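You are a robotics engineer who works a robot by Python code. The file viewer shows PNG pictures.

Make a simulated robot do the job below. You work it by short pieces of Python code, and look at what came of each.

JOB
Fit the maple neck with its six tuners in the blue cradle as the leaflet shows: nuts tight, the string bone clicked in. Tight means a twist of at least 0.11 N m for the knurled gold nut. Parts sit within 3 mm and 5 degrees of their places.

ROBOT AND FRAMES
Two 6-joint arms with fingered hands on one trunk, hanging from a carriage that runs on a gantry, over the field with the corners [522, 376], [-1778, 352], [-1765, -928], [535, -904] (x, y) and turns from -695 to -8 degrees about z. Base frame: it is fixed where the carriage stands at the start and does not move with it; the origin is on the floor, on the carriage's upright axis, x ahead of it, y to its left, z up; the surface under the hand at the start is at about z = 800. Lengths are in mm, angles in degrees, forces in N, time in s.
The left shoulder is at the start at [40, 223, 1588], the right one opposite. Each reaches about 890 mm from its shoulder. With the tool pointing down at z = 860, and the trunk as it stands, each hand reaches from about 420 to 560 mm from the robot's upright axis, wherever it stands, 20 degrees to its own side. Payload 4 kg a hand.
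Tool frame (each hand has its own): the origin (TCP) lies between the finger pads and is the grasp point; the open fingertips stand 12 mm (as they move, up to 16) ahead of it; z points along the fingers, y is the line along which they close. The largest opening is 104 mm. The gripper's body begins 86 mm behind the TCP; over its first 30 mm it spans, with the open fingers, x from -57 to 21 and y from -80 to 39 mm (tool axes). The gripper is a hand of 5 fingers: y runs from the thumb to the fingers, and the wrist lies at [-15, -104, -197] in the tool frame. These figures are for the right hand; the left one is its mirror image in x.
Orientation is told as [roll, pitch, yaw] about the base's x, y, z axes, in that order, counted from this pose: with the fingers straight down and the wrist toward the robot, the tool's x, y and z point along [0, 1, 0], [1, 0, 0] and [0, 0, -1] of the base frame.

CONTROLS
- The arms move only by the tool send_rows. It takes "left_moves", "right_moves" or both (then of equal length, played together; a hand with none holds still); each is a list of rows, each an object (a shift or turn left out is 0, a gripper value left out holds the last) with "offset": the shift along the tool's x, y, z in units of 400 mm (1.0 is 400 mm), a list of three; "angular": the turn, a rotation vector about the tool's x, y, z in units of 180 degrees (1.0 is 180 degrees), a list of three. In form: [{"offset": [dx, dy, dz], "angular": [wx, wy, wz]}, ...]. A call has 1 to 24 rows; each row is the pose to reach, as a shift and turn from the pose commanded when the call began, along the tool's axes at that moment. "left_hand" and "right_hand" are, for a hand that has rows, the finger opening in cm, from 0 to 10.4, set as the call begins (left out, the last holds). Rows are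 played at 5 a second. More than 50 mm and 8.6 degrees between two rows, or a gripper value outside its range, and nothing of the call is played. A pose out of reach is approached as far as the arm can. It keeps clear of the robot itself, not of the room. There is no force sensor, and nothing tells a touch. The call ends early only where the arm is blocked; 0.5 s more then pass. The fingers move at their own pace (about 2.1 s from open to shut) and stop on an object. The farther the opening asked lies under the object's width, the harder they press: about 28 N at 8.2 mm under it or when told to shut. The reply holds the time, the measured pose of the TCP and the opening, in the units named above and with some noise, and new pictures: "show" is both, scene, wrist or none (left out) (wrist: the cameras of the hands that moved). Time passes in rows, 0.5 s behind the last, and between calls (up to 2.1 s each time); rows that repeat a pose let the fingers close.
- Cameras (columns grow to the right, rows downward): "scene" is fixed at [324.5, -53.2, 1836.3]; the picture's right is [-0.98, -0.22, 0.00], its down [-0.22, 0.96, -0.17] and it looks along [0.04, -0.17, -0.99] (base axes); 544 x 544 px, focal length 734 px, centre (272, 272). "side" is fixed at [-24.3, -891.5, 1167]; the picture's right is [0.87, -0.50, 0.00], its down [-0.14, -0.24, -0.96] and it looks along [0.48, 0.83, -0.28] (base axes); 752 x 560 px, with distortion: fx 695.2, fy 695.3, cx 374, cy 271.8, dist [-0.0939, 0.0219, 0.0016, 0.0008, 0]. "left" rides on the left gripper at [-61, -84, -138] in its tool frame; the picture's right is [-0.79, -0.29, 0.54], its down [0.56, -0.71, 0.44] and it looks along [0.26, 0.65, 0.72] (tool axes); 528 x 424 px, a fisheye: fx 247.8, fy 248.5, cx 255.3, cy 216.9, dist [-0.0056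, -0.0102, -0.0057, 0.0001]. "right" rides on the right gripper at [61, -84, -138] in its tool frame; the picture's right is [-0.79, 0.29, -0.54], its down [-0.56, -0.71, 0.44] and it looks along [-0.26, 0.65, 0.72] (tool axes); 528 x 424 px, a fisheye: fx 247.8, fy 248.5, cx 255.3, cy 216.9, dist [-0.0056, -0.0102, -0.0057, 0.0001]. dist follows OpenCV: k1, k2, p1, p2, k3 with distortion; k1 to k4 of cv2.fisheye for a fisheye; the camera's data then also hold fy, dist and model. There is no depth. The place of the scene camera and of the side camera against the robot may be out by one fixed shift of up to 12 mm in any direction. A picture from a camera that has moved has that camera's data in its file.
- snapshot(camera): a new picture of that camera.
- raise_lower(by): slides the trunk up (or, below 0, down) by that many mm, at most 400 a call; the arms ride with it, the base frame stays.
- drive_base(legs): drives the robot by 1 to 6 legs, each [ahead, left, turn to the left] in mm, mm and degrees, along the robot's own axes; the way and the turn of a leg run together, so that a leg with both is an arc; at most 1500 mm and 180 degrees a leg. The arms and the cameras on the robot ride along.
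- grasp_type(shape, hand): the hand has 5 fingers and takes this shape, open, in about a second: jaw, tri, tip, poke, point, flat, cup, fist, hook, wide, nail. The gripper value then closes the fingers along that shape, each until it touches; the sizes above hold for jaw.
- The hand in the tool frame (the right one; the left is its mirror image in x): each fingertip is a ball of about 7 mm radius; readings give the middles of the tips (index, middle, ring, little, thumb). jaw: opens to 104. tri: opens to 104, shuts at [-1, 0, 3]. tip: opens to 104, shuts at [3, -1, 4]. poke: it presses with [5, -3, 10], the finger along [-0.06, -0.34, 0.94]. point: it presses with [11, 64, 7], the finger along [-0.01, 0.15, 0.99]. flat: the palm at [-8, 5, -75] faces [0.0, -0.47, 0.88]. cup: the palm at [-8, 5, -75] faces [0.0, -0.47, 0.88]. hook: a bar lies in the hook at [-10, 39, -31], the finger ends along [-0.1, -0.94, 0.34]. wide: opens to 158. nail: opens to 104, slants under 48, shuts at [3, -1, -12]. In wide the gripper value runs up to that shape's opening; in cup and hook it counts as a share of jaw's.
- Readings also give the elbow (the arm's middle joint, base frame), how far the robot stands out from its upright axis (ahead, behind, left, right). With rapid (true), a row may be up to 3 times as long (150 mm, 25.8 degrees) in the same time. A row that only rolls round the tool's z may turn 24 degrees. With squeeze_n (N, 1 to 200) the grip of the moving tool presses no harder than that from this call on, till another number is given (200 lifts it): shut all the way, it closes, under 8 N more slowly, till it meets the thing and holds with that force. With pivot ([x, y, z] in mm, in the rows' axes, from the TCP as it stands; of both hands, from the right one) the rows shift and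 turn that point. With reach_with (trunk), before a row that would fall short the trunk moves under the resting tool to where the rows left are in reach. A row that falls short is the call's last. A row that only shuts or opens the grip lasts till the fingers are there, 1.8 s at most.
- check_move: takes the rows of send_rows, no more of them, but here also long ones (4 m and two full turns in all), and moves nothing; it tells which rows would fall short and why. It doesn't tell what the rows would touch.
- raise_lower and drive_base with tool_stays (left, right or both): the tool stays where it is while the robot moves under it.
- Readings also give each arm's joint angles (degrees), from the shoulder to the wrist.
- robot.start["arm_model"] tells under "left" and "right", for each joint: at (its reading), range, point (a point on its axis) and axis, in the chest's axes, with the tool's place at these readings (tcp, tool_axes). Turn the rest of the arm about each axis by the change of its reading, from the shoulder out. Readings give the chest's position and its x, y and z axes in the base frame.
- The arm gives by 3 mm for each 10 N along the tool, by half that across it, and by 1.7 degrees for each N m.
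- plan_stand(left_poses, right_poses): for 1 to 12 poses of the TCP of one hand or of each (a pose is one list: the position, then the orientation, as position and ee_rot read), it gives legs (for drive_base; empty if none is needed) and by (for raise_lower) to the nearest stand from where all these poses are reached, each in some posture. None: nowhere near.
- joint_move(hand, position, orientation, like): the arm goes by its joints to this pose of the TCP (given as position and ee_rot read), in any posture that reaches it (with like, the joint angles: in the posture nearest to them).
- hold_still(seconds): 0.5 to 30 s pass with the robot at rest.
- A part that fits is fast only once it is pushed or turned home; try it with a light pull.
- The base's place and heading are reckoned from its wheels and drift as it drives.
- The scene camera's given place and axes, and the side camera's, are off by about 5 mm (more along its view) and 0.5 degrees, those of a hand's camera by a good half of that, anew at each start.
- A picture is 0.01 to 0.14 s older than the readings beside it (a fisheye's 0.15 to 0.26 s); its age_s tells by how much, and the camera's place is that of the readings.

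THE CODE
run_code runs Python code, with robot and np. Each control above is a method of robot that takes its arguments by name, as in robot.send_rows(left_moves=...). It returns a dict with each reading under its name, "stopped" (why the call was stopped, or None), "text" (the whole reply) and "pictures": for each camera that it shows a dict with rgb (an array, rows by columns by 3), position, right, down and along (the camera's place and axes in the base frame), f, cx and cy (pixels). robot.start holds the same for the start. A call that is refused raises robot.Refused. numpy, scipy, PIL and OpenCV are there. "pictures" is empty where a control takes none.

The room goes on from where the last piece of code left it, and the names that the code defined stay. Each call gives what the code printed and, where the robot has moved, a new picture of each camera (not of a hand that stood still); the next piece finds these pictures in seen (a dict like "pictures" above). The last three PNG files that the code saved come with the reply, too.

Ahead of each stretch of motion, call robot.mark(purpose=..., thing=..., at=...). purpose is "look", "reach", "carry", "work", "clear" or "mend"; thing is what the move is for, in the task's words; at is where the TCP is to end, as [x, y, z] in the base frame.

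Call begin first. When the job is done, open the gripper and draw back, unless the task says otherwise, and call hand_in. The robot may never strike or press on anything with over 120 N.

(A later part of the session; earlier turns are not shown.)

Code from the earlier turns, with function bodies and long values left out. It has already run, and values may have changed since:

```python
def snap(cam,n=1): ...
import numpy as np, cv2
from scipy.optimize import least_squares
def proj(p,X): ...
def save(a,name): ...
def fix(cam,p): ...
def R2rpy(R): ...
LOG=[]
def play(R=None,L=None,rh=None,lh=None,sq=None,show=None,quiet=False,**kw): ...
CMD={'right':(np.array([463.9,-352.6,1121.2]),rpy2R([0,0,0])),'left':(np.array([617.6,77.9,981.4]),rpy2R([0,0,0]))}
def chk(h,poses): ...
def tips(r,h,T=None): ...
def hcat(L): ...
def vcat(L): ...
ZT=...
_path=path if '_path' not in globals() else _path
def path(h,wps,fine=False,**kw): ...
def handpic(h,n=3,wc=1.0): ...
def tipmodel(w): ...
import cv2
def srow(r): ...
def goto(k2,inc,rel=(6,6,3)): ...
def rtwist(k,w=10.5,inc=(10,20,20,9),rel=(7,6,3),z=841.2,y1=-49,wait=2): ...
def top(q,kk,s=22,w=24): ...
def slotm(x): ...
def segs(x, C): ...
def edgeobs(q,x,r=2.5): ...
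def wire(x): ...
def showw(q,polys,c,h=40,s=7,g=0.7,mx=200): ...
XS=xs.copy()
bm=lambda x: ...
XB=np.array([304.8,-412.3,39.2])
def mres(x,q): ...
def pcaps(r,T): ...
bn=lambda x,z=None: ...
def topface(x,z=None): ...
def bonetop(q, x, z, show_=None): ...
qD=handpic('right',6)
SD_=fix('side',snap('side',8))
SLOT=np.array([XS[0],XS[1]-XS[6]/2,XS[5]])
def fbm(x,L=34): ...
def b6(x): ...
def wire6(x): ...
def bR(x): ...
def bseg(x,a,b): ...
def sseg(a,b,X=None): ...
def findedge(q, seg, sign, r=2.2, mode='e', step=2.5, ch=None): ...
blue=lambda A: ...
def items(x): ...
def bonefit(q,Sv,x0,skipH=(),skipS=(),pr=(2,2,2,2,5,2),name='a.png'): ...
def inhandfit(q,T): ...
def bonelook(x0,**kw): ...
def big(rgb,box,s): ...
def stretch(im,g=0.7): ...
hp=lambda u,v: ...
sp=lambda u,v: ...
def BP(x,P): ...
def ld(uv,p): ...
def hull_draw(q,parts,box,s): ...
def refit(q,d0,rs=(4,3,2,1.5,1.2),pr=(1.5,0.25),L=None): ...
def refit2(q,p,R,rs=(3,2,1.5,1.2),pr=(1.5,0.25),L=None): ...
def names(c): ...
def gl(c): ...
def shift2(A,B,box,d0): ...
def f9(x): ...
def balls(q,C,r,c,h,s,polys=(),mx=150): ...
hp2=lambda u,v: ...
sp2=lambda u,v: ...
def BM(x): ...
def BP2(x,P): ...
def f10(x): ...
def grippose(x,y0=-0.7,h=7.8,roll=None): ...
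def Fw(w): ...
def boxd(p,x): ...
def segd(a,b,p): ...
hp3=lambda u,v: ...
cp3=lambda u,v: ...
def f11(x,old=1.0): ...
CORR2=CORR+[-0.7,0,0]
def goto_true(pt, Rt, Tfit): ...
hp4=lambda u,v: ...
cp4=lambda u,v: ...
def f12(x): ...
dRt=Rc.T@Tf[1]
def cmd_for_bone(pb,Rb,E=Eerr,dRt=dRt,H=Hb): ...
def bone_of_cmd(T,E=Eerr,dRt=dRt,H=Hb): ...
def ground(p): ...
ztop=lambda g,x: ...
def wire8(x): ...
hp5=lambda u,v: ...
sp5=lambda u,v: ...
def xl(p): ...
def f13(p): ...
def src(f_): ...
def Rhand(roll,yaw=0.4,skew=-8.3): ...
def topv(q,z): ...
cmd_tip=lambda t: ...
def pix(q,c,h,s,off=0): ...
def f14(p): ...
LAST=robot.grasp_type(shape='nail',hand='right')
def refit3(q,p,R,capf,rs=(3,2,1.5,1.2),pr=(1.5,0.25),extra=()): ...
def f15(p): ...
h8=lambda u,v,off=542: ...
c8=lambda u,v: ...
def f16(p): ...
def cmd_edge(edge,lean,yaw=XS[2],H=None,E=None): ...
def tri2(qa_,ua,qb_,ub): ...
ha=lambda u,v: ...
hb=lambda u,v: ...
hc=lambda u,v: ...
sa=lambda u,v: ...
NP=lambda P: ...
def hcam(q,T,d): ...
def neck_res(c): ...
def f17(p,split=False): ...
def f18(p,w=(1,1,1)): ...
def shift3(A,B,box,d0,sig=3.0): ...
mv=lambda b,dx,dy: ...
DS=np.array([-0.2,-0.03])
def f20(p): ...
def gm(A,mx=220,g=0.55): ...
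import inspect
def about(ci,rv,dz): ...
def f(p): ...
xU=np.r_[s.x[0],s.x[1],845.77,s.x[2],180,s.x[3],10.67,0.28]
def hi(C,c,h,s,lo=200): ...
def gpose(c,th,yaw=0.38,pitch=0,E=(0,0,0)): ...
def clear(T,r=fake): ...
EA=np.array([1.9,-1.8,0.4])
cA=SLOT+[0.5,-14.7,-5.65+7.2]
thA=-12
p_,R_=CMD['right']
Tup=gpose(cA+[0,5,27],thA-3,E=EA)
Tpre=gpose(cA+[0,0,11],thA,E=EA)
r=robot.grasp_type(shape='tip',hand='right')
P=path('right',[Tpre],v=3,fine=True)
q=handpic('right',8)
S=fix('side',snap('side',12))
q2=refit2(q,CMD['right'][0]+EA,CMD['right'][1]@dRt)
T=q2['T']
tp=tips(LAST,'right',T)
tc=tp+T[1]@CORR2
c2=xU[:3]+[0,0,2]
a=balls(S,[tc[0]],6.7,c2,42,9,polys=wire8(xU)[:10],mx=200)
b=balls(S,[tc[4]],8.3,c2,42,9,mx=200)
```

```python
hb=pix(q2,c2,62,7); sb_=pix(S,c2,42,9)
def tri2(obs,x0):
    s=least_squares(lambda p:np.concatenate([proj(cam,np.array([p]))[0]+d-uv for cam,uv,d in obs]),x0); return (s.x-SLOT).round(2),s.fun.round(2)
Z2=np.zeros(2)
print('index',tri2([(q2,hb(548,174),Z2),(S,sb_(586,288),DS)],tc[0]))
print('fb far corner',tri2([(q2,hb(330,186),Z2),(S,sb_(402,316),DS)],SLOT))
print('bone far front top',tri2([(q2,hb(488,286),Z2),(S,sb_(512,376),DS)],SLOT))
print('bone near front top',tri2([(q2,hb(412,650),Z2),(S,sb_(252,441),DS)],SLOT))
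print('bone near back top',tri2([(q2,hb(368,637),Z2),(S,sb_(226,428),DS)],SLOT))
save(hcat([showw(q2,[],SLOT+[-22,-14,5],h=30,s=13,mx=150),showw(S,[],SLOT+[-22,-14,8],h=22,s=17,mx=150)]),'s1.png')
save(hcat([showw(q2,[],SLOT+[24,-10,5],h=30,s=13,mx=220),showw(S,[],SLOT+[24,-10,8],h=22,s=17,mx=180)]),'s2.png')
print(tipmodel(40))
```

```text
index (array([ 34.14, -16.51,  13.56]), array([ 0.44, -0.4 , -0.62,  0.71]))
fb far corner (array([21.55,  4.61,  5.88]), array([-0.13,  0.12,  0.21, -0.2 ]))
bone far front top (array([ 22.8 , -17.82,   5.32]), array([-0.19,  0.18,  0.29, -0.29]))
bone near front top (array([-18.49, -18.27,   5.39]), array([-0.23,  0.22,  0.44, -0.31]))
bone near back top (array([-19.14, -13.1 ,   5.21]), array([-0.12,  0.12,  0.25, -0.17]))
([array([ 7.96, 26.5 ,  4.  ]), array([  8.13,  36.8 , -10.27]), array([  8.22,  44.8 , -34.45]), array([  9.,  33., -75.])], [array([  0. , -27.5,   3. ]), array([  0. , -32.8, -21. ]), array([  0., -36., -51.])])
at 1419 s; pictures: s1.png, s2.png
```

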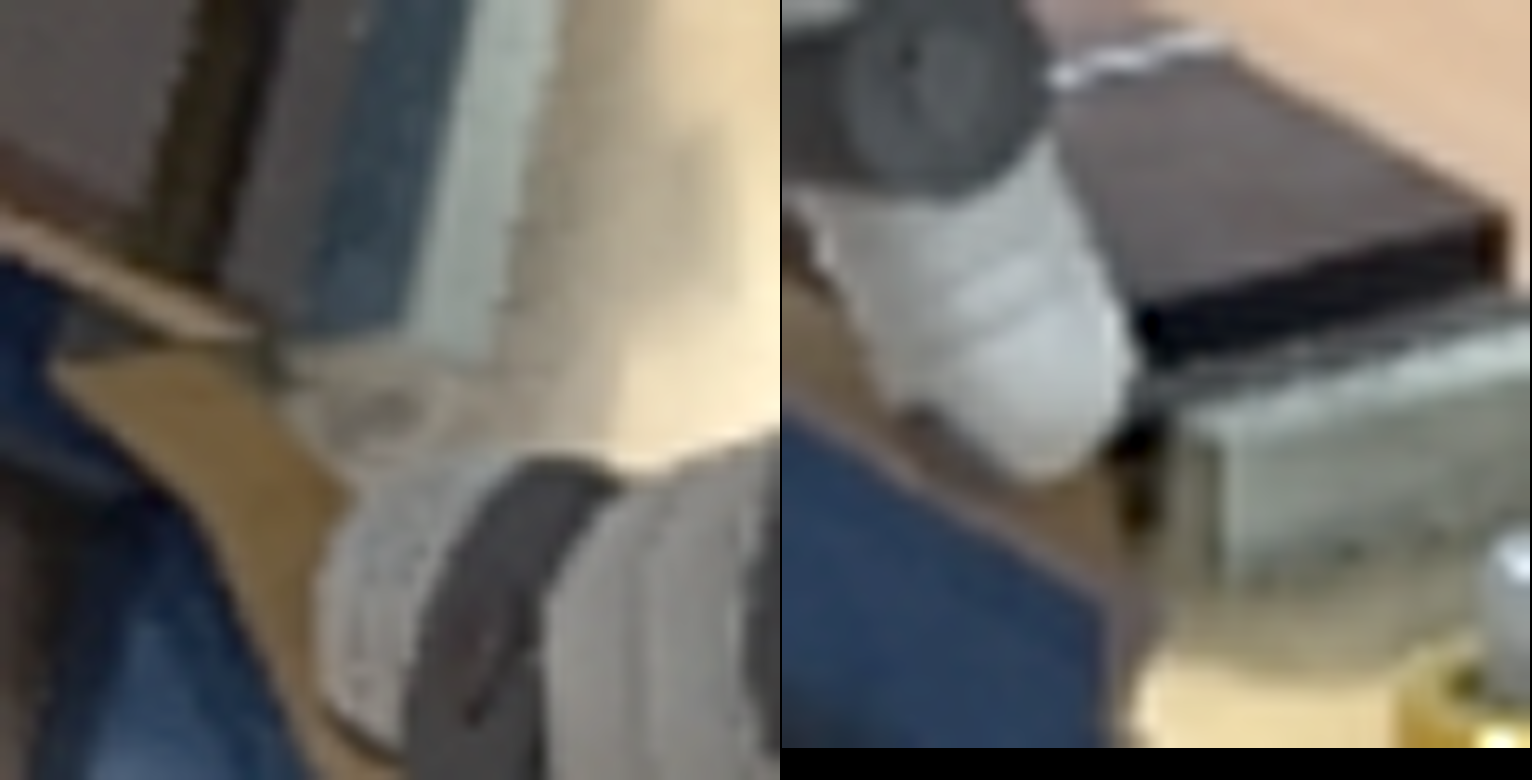

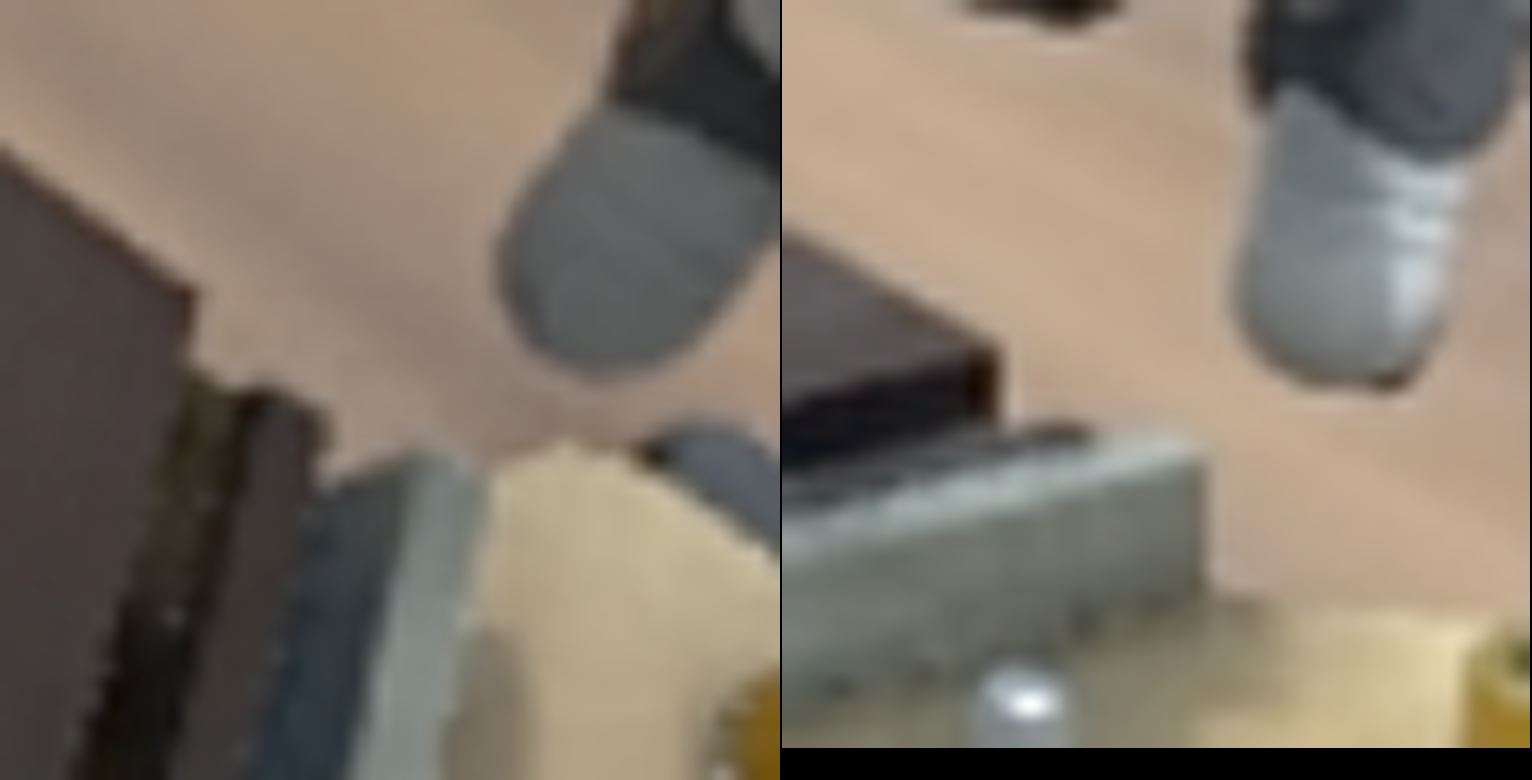

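```python
EA=np.array([2.3,-3.0,0.7]); cA=SLOT+[0.3,-15.3,1.4]; ywA=1.4
TA=gpose(cA,thA,yaw=ywA,E=EA); print(TA[0]-CMD['right'][0])
robot.mark(purpose='reach',thing='string bone',at=[float(v) for v in TA[0]])
P=path('right',[gpose(cA+[0,0,6],thA,yaw=ywA,E=EA),TA],v=3,fine=True,blend=3)
play(R=P,rh=50,quiet=True); print(LAST['right_position']-TA[0],LAST['right_gripper_width'],LAST['right_fingertips'][0],LAST['right_fingertips'][4])
S0_=fix('side',snap('side',2))
play(R=[TA]*3,rh=38.5,sq=5,quiet=True); print(LAST['right_position']-TA[0],LAST['right_gripper_width'],LAST['right_fingertips'][0],LAST['right_fingertips'][4])
S1_=fix('side',snap('side',1))
TL=gpose(cA+[0,0,15],thA,yaw=ywA,E=EA)
robot.mark(purpose='carry',thing='string bone',at=[float(v) for v in TL[0]])
play(R=path('right',[TL],v=3),quiet=True); print(LAST['right_position']-TL[0],LAST['right_gripper_width'],LAST['right_fingertips'][0],LAST['right_fingertips'][4])
S=fix('side',snap('side',4))
save(hcat([showw(s_,[],c2+[0,0,4],h=40,s=6,mx=180) for s_ in(S0_,S1_,S)]),'s1.png')
```

```text
[ -0.54   0.6  -11.45]
[ 1.85 -1.87  0.25] 49.3 [7.5, 30.8, 3.9] [-0.2, -33.5, 2.9]
[ 1.75 -1.87  0.25] 37.5 [7.8, 24.0, 3.4] [0.7, -26.9, 4.1]
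[ 2.45 -2.97  0.55] 36.9 [7.9, 24.8, 4.6] [0.7, -26.9, 4.1]
at 1424 s; pictures: scene, right, side, s1.png
```

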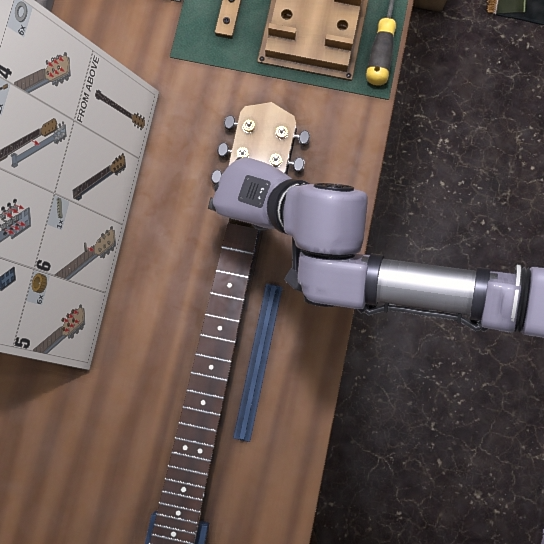

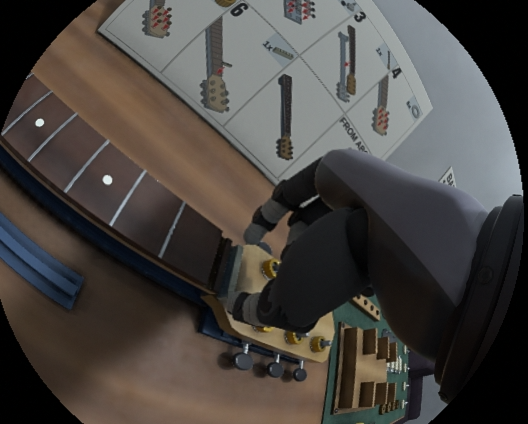

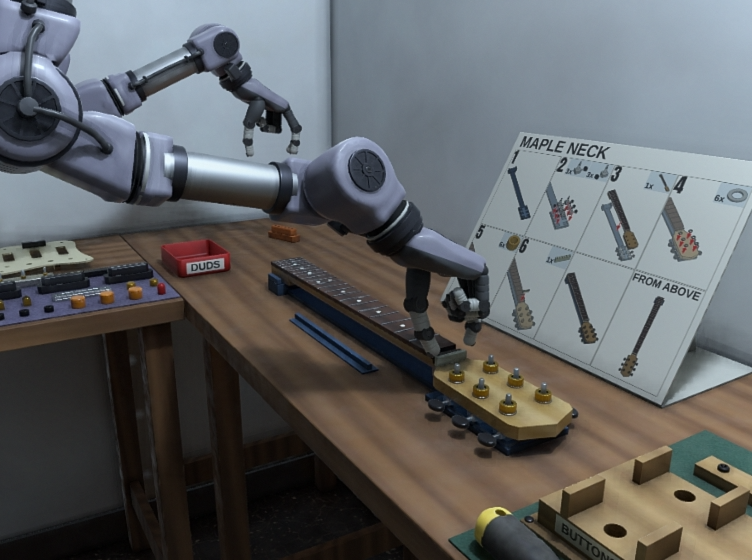

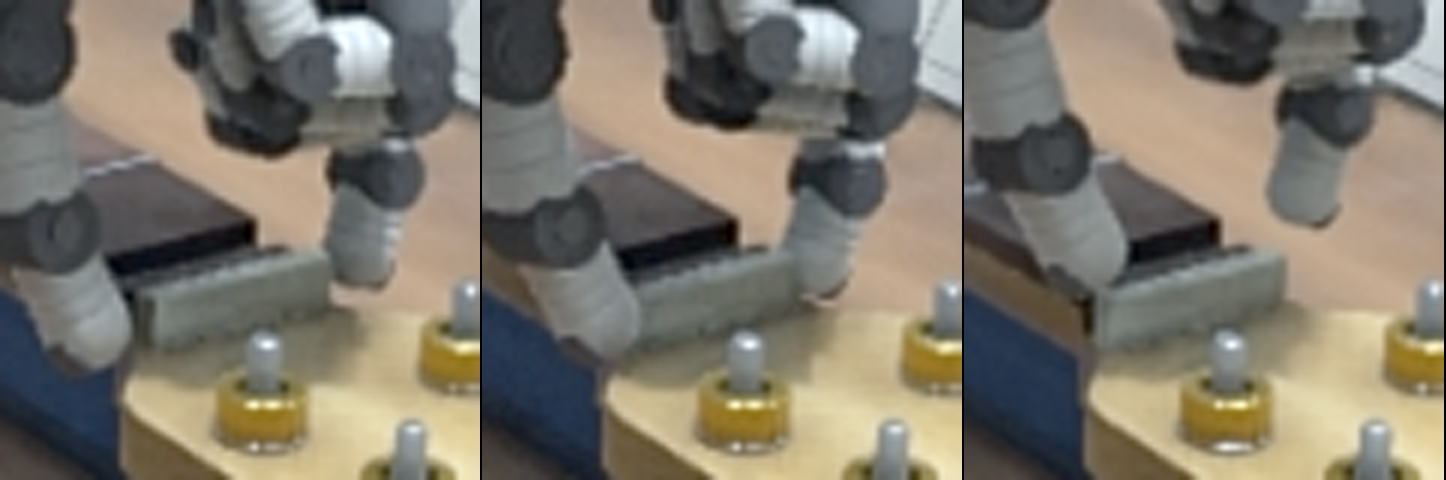

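```python
cc=SLOT+[0,-15,2]
save(vcat([showw(s_,[],cc,h=36,s=13,mx=180)[230:700] for s_ in(S0_,S1_,S)]),'s1.png')
q=handpic('right',8); S=fix('side',snap('side',12))
q2=refit2(q,CMD['right'][0]+EA,CMD['right'][1]@dRt)
save(hcat([showw(q2,[],cc+[0,0,5],h=55,s=8,mx=180),showw(S,[],cc+[0,0,5],h=40,s=11,mx=180)]),'s2.png')
print(LAST['right_fingertips'])
```

```text
camfit [ 0.5   1.88  2.18 -0.29  0.15  0.36] [0.26 0.34 0.59 0.14 0.21 0.1 ] 0.68 tcp-cmd [ 2.8  -1.12  2.88]
[[7.9, 24.8, 4.6], [-9.5, -4.2, -46.6], [-26.2, -6.8, -56.2], [-42.0, -9.1, -61.8], [0.7, -26.9, 4.1]]
at 1424 s; pictures: s1.png, s2.png
```

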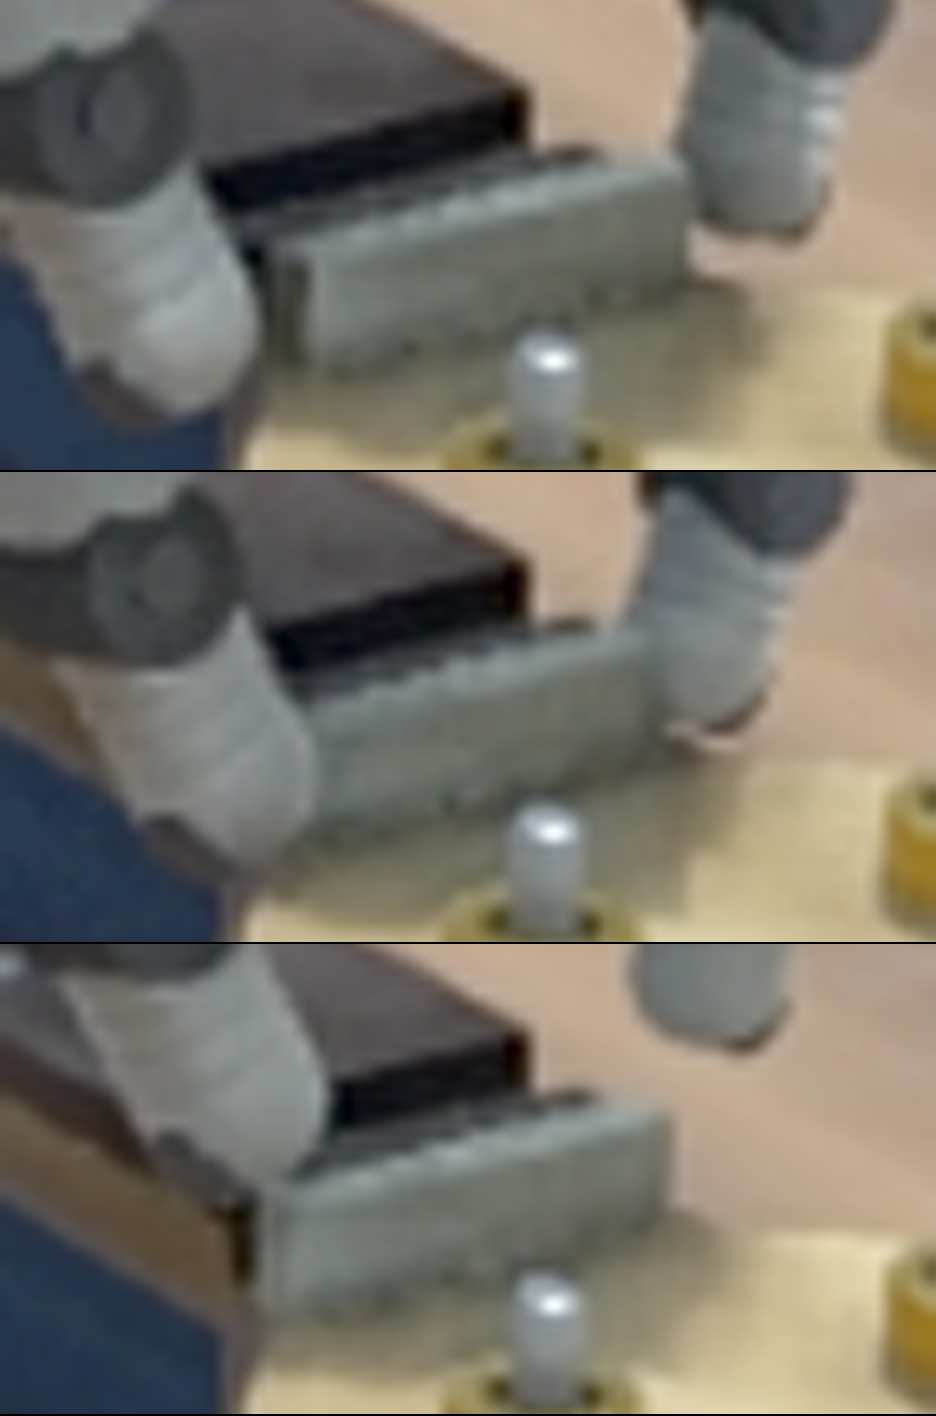

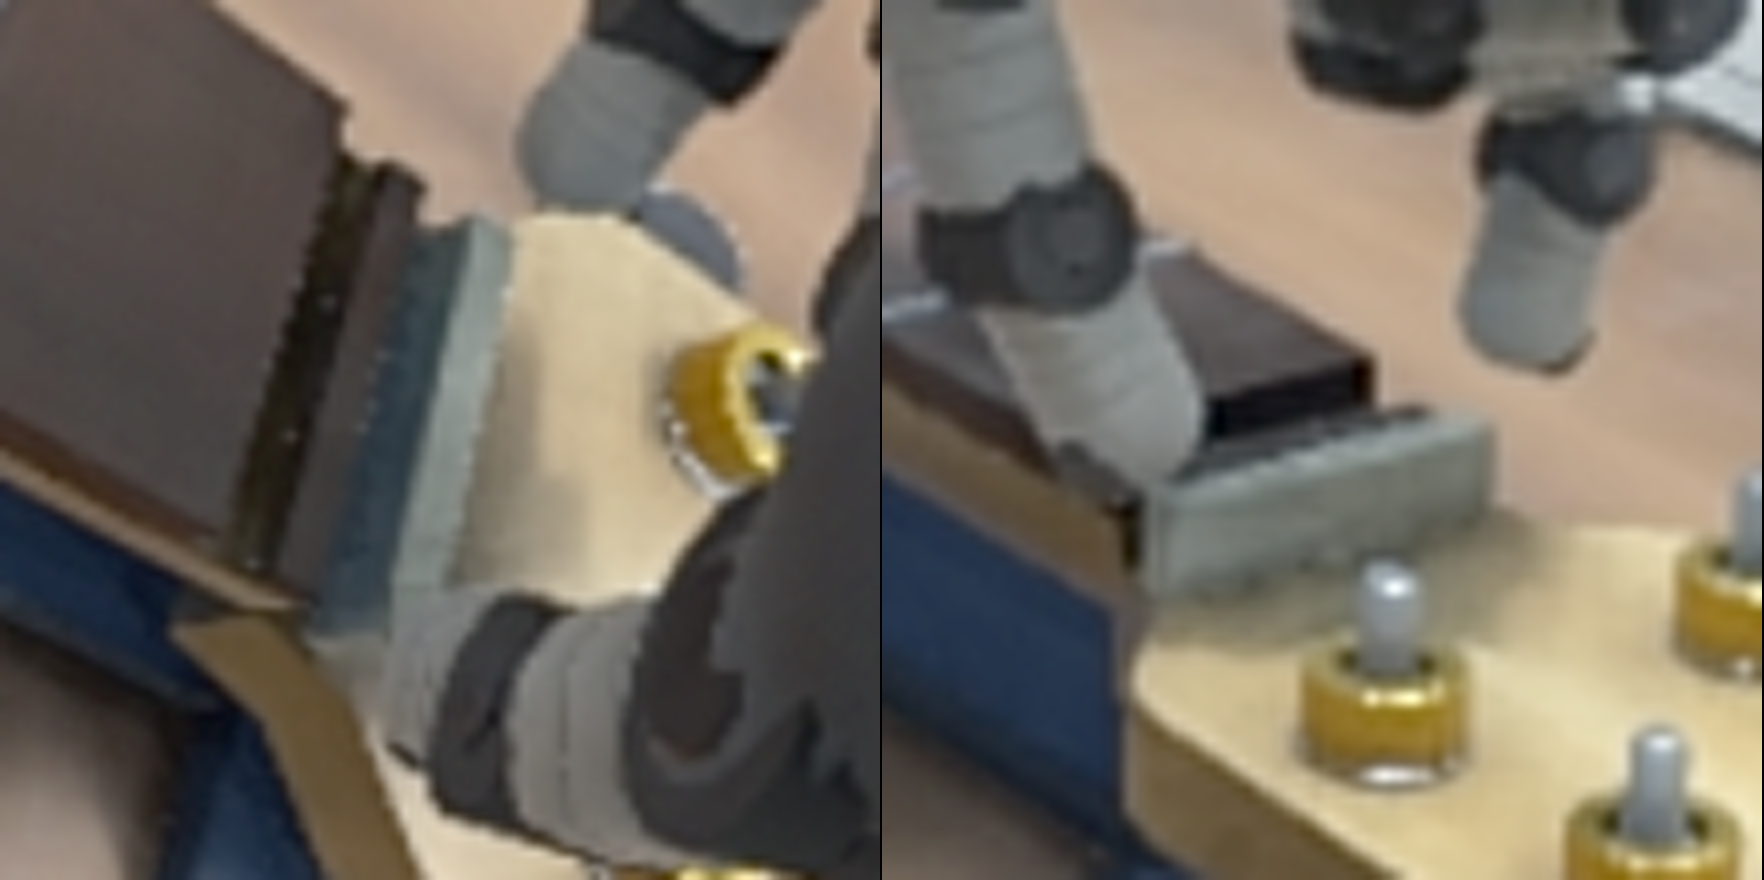

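```python
hb=pix(q2,cc+[0,0,5],55,8); sb_=pix(S,cc+[0,0,5],40,11,off=882)
print('index',tri2([(q2,hb(580,150),Z2),(S,sb_(1527,308),DS)],tc[0]))
print('fb far corner',tri2([(q2,hb(346,103),Z2),(S,sb_(1372,355),DS)],SLOT))
print('bone far front top',tri2([(q2,hb(515,228),Z2),(S,sb_(1495,428),DS)],SLOT))
print('bone far back top',tri2([(q2,hb(470,215),Z2),(S,sb_(1468,412),DS)],SLOT))
Tt=(CMD['right'][0]+EA,CMD['right'][1]); print('pred',(tips(LAST,'right',Tt)[[0,4]]-SLOT).round(2))
Tc=(TA[0]+EA,TA[1]); B1=Tc[0]+np.array([[7.8,24.0,3.4],[0.7,-26.9,4.1]])@Tc[1].T; B0=Tc[0]+np.array([[7.5,30.8,3.9],[-0.2,-33.5,2.9]])@Tc[1].T
print((B0-SLOT).round(1),(B1-SLOT).round(1))
x0_=np.r_[SLOT+[2.2,-15.3,5.0],1.1,180,0,10.67,0.28]; x1_=np.r_[SLOT+[-0.5,-15.3,5.0],1.1,180,0,10.67,0.28]
save(vcat([balls(S0_,B0,7,cc,36,13,polys=wire8(x0_)[:10],mx=180)[200:700],balls(S1_,B1,7,cc,36,13,polys=wire8(x1_)[:10],mx=180)[200:700]]),'s1.png')
save(hcat([balls(q2,tips(LAST,'right',q2['T'])[[0,4]]+q2['T'][1]@CORR2,7,cc+[0,0,5],55,8,polys=wire8(x1_)[:10]+wire(XS),mx=180),balls(S,tips(LAST,'right',Tt)[[0,4]],7,cc+[0,0,5],40,11,polys=wire8(x1_)[:10],mx=180)]),'s2.png')
```

```text
index (array([ 28.22, -14.29,  17.29]), array([-0.58,  0.53,  0.83, -0.9 ]))
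fb far corner (array([24.51,  5.63,  6.69]), array([-1.17,  1.05,  1.86, -1.74]))
bone far front top (array([ 23.98, -16.64,   6.19]), array([-1.15,  1.05,  1.68, -1.64]))
bone far back top (array([ 23.19, -11.81,   5.66]), array([-0.71,  0.65,  1.07, -1.02]))
pred [[ 26.1  -14.73  16.14]
 [-26.07 -16.21  15.09]]
[[ 32.  -15.6   2.3]
 [-32.8 -16.1   1.1]] [[ 25.2 -14.5   2.3]
 [-26.1 -16.2   0.1]]
at 1424 s; pictures: s1.png, s2.png
```

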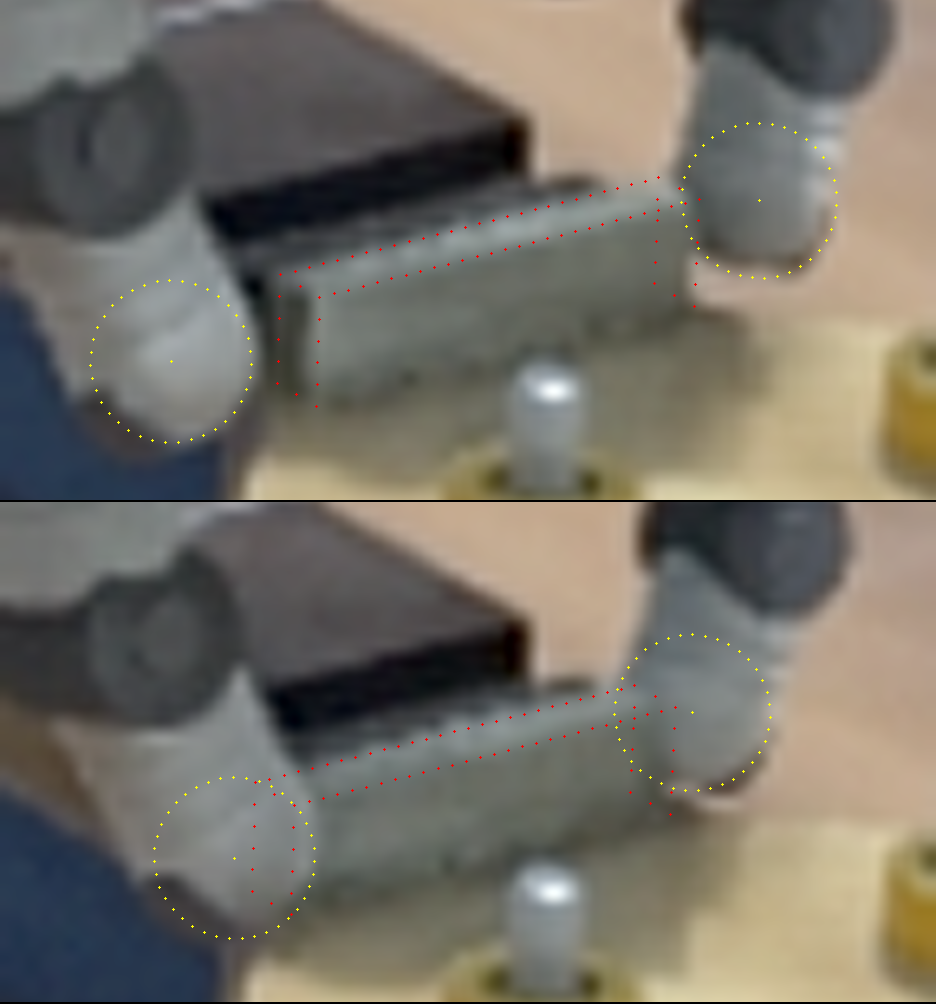

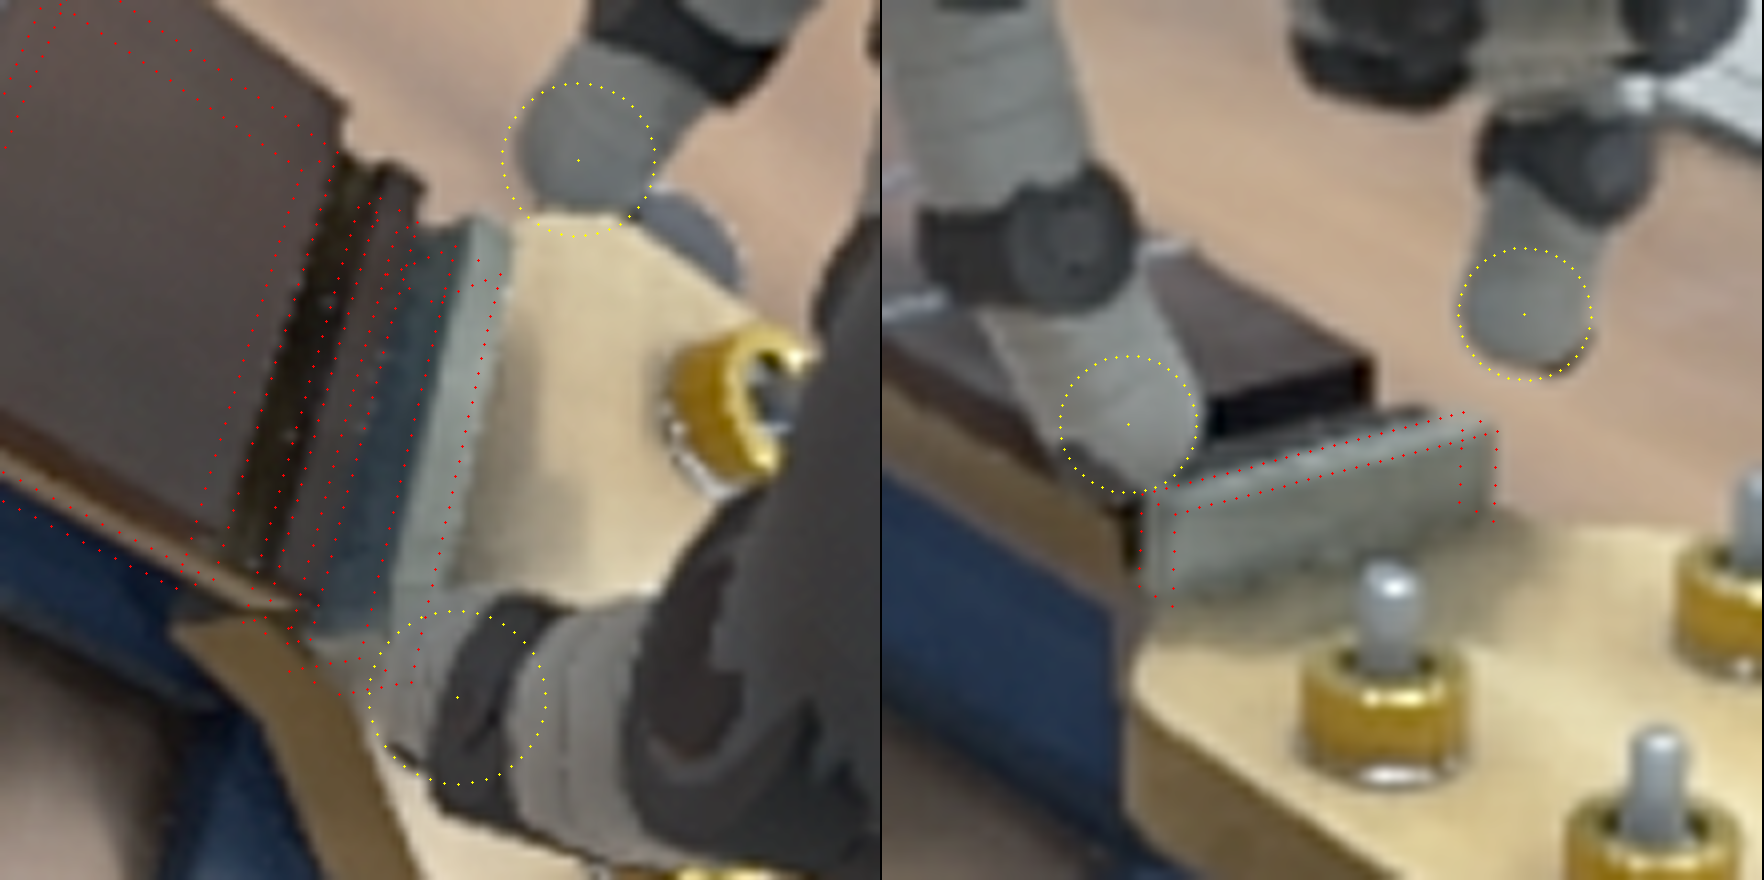

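```python
import types
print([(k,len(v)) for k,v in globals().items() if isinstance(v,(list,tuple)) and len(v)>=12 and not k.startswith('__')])
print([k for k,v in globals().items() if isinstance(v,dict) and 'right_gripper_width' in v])
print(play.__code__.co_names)
import linecache
ks=[k for k in linecache.cache if k.startswith('code')]; print(len(ks),ks[:3],ks[-3:])
```

```text
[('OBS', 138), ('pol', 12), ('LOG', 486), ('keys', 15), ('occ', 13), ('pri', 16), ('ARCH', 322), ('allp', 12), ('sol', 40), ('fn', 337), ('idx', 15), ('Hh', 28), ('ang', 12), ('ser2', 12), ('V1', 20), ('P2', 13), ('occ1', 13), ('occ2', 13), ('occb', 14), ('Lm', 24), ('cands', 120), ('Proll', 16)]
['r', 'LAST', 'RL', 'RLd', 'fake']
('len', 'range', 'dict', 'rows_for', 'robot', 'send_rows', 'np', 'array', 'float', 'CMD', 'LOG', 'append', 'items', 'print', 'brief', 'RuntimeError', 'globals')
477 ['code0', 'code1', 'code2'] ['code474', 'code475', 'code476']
at 1424 s; pictures: none, as the robot has not moved
```

```python
e=LOG[-1]; print(type(e), list(e.keys()) if isinstance(e,dict) else len(e))
def row(e):
    d=e if isinstance(e,dict) else [a for a in e if isinstance(a,dict)][0]
    F=d.get('right_fingertips'); return (d.get('clock'),d.get('right_shape'),d.get('right_position'),d.get('right_ee_rot'),d.get('right_gripper_width'),F[0],F[4])
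for i in range(len(LOG)-48,len(LOG)): print(i,*row(LOG[i]))
```

```text
<class 'tuple'> 2
Traceback (most recent call last):
  File "code477", line 5, in <module>
    for i in range(len(LOG)-48,len(LOG)): print(i,*row(LOG[i]))
                                                   ~~~^^^^^^^^
  File "code477", line 4, in row
    F=d.get('right_fingertips'); return (d.get('clock'),d.get('right_shape'),d.get('right_position'),d.get('right_ee_rot'),d.get('right_gripper_width'),F[0],F[4])
                                                                                                                                                        ~^^^
TypeError: 'NoneType' object is not subscriptable
at 1424 s; pictures: none, as the robot has not moved
```

```python
print(str(LOG[-1])[:900])
```

```text
({'right': (array([ 419.75, -291.33,  860.85]), array([[ 0.11,  0.99,  0.04],
       [ 0.97, -0.1 , -0.21],
       [-0.2 ,  0.06, -0.98]])), 'left': (array([ 480.72,  385.71, 1011.3 ]), array([[-0.,  1.,  0.],
       [ 1.,  0.,  0.],
       [ 0.,  0., -1.]]))}, {'stopped': None, 'text': "clock: 1423.6\nleft_position: [480.5, 384.7, 1009.7]\nleft_ee_rot: [0.0, 0.0, 0.2]\nleft_gripper_width: 70.9\nleft_shape: tri\nleft_fingertips: [[-8.8, 43.5, 4.6], [9.7, 42.8, 4.5], [26.2, -7.3, -56.4], [41.6, -9.9, -61.5], [0.7, -44.3, 2.6]]\nleft_joint angles: [-8.6, 5.2, 0.0, 123.2, 3.8, -77.4, 3.0]\nleft_elbow: [78.4, 350.0, 1103.9]\nright_position: [422.2, -294.3, 861.4]\nright_ee_rot: [-12.2, -3.3, -6.1]\nright_gripper_width: 36.9\nright_shape: tip\nright_fingertips: [[7.9, 24.8, 4.6], [-9.5, -4.2, -46.6], [-26.2, -6.8, -56.2], [-42.0, -9.1, -61.8], [0.7, -26.9, 4.1]]\nright_joint angles: [-21.3, 1
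at 1424 s; pictures: none, as the robot has not moved
```

```python
import re
def row(e):
    t=e[1]['text']; g=lambda k:re.search(k+r': (.*)',t).group(1)
    F=eval(g('right_fingertips')); return g('clock'),g('right_shape'),'cmd',np.round(e[0]['right'][0],1).tolist(),g('right_position'),g('right_ee_rot'),g('right_gripper_width'),F[0],F[4]
for i in range(len(LOG)-44,len(LOG)): print(i,*row(LOG[i]))
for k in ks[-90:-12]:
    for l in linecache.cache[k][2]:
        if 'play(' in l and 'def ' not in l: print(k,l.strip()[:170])
```

```text
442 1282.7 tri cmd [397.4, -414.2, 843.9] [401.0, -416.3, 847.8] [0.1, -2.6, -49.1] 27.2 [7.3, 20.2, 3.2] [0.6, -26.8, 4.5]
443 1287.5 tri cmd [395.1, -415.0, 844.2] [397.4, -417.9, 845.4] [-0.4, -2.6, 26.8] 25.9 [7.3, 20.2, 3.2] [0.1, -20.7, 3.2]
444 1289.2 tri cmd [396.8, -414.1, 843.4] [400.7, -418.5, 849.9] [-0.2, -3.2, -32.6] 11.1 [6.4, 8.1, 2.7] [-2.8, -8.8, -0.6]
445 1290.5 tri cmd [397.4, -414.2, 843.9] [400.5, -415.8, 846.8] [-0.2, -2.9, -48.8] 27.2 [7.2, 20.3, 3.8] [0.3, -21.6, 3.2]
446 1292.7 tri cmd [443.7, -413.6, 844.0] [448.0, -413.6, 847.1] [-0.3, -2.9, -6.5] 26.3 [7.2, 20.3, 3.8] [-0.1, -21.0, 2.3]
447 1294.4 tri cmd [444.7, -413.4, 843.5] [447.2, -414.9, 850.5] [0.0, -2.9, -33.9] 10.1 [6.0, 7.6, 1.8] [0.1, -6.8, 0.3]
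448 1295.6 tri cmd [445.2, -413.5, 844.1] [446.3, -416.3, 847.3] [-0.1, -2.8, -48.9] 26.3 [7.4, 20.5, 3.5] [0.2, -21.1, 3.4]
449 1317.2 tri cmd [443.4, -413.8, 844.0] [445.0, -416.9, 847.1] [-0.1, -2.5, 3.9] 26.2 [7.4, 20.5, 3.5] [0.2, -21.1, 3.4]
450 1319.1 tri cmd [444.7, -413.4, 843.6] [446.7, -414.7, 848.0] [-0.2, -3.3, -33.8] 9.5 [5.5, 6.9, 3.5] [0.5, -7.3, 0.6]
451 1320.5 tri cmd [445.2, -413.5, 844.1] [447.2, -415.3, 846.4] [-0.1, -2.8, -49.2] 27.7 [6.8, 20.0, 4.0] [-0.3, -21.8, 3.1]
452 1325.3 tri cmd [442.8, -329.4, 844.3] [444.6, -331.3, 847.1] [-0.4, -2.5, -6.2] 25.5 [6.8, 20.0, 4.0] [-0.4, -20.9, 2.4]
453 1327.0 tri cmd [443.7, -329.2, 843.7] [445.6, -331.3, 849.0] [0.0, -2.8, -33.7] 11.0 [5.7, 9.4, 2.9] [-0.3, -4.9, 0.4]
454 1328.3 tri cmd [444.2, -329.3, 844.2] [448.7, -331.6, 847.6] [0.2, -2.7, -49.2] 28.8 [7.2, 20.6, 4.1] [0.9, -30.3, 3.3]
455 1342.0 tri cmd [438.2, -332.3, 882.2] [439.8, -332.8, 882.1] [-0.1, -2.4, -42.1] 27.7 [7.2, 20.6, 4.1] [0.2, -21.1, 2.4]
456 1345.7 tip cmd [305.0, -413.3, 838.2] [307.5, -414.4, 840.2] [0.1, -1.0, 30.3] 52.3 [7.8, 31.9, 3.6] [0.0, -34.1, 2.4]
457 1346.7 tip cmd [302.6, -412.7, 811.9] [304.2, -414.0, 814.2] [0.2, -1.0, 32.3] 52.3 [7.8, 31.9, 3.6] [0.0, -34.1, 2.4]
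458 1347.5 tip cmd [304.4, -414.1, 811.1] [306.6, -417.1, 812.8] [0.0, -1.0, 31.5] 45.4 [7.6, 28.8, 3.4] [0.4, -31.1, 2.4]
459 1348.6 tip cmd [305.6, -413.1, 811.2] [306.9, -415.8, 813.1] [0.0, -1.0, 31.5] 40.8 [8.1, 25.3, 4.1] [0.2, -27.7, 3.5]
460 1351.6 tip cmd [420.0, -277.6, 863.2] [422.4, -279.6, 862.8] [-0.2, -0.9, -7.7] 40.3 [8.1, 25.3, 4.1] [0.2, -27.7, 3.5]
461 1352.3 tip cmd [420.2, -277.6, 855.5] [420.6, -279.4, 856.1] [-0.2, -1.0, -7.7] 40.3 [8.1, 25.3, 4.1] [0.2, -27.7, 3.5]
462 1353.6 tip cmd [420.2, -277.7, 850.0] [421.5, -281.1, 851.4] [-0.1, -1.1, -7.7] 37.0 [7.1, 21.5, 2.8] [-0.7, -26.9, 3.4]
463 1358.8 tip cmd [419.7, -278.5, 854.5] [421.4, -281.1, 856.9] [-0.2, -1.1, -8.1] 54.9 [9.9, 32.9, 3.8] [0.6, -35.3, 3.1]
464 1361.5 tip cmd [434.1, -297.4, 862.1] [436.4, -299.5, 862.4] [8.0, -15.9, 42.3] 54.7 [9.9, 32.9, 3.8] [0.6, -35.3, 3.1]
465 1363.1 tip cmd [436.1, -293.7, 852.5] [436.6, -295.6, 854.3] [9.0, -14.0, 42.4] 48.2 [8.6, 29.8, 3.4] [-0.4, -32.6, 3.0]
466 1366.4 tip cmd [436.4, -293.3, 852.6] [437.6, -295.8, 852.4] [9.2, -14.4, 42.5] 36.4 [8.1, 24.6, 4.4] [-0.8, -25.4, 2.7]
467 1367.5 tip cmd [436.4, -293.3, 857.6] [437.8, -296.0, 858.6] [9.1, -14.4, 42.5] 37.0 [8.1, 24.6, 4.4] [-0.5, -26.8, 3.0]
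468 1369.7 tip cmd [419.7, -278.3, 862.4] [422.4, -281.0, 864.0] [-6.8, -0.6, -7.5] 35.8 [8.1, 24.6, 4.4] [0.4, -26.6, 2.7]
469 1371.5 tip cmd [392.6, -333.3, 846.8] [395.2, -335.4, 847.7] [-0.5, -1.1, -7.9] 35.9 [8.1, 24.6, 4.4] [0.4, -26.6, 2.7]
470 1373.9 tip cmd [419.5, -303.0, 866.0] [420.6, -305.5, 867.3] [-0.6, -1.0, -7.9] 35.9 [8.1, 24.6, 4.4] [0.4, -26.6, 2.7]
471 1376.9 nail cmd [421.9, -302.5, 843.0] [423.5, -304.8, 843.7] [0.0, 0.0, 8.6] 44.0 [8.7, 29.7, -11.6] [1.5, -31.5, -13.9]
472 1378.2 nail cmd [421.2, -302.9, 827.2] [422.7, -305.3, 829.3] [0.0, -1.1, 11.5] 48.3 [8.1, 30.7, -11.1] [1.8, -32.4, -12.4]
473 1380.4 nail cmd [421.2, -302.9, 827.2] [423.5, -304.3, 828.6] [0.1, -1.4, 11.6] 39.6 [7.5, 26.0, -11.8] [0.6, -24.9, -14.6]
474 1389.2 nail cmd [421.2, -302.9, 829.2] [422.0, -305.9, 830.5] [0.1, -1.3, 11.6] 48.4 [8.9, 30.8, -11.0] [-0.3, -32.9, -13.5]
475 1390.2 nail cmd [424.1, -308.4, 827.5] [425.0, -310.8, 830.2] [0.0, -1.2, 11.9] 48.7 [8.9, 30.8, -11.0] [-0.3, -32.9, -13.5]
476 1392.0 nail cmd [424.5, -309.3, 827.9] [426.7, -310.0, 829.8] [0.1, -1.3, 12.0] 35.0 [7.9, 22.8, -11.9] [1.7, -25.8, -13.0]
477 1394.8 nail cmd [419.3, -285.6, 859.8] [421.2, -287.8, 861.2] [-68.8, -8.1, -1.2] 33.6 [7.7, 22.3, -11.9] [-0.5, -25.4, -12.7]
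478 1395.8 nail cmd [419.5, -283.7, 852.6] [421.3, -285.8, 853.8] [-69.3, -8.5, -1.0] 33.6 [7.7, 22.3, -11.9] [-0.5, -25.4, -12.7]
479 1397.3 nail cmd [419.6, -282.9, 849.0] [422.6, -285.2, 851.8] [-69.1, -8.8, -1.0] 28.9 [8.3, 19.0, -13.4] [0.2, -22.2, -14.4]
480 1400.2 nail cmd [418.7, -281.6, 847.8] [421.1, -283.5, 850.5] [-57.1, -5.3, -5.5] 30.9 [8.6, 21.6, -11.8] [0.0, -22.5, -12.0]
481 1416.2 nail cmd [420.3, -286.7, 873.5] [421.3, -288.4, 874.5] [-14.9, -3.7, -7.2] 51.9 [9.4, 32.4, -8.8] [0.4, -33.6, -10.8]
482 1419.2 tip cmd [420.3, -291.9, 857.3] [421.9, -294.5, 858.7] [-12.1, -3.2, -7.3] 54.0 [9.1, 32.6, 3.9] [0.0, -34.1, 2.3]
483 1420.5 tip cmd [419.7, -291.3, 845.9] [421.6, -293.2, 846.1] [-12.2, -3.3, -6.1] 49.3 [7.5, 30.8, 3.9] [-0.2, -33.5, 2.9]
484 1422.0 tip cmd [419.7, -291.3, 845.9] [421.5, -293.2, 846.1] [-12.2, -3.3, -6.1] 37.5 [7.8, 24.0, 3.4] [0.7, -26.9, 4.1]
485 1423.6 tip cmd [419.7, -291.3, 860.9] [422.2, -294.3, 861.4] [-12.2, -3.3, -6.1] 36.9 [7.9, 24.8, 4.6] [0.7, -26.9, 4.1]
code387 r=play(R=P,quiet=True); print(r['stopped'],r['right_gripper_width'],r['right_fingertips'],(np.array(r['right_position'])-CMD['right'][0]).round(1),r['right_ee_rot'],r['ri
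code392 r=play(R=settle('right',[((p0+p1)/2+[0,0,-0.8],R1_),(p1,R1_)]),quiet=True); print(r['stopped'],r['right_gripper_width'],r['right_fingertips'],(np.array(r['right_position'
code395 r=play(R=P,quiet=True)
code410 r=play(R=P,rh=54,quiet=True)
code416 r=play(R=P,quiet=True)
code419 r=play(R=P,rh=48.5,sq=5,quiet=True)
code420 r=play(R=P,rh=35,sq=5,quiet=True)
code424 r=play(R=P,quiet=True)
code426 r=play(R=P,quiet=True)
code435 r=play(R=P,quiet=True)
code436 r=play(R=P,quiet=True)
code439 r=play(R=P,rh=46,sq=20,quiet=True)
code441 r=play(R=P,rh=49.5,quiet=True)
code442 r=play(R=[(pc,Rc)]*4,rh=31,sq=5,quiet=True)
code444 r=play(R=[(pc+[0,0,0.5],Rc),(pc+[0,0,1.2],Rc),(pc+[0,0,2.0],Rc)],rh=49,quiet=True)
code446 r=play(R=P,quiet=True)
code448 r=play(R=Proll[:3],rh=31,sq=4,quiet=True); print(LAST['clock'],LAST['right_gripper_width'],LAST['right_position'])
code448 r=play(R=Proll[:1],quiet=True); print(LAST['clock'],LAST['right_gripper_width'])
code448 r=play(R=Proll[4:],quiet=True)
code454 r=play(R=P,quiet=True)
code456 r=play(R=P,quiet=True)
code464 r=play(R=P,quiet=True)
at 1424 s; pictures: none, as the robot has not moved
```

```python
def gray(s): return s['rgb'].astype(np.float32).mean(2)
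u=np.round(proj(S,np.array([cc]))[0]).astype(int)
d=proj(S,np.array([cc+[0,0,15]]))[0]-proj(S,np.array([cc]))[0]; print(u,d)
def cropf(s,c,w,h,sc):
    M=np.array([[1/sc,0,c[0]-w/2],[0,1/sc,c[1]-h/2]]); im=cv2.warpAffine(s['rgb'].astype(np.float32),M,(int(w*sc),int(h*sc)),flags=cv2.INTER_CUBIC|cv2.WARP_INVERSE_MAP)
    return (np.clip(im/170,0,1)**0.8*255).astype(np.uint8)
A=cropf(S1_,u+[0,-12],76,50,12); B=cropf(S,u+[0,-12]+d,76,50,12)
for im in(A,B):
    for x in range(0,912,48): im[:,x]=(im[:,x]*0.6+np.array([100,0,0])).astype(np.uint8)
save(vcat([A,B]),'s1.png')
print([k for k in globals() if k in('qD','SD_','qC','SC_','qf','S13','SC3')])
c3=np.r_[XB[:2],ZT+5]
save(hcat([showw(SD_,[],c3,h=50,s=9,mx=150),showw(qD,[],c3,h=56,s=8,mx=150)]),'s2.png')
```

```text
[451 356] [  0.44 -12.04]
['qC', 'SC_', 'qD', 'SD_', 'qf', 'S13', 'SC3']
at 1424 s; pictures: s1.png, s2.png
```

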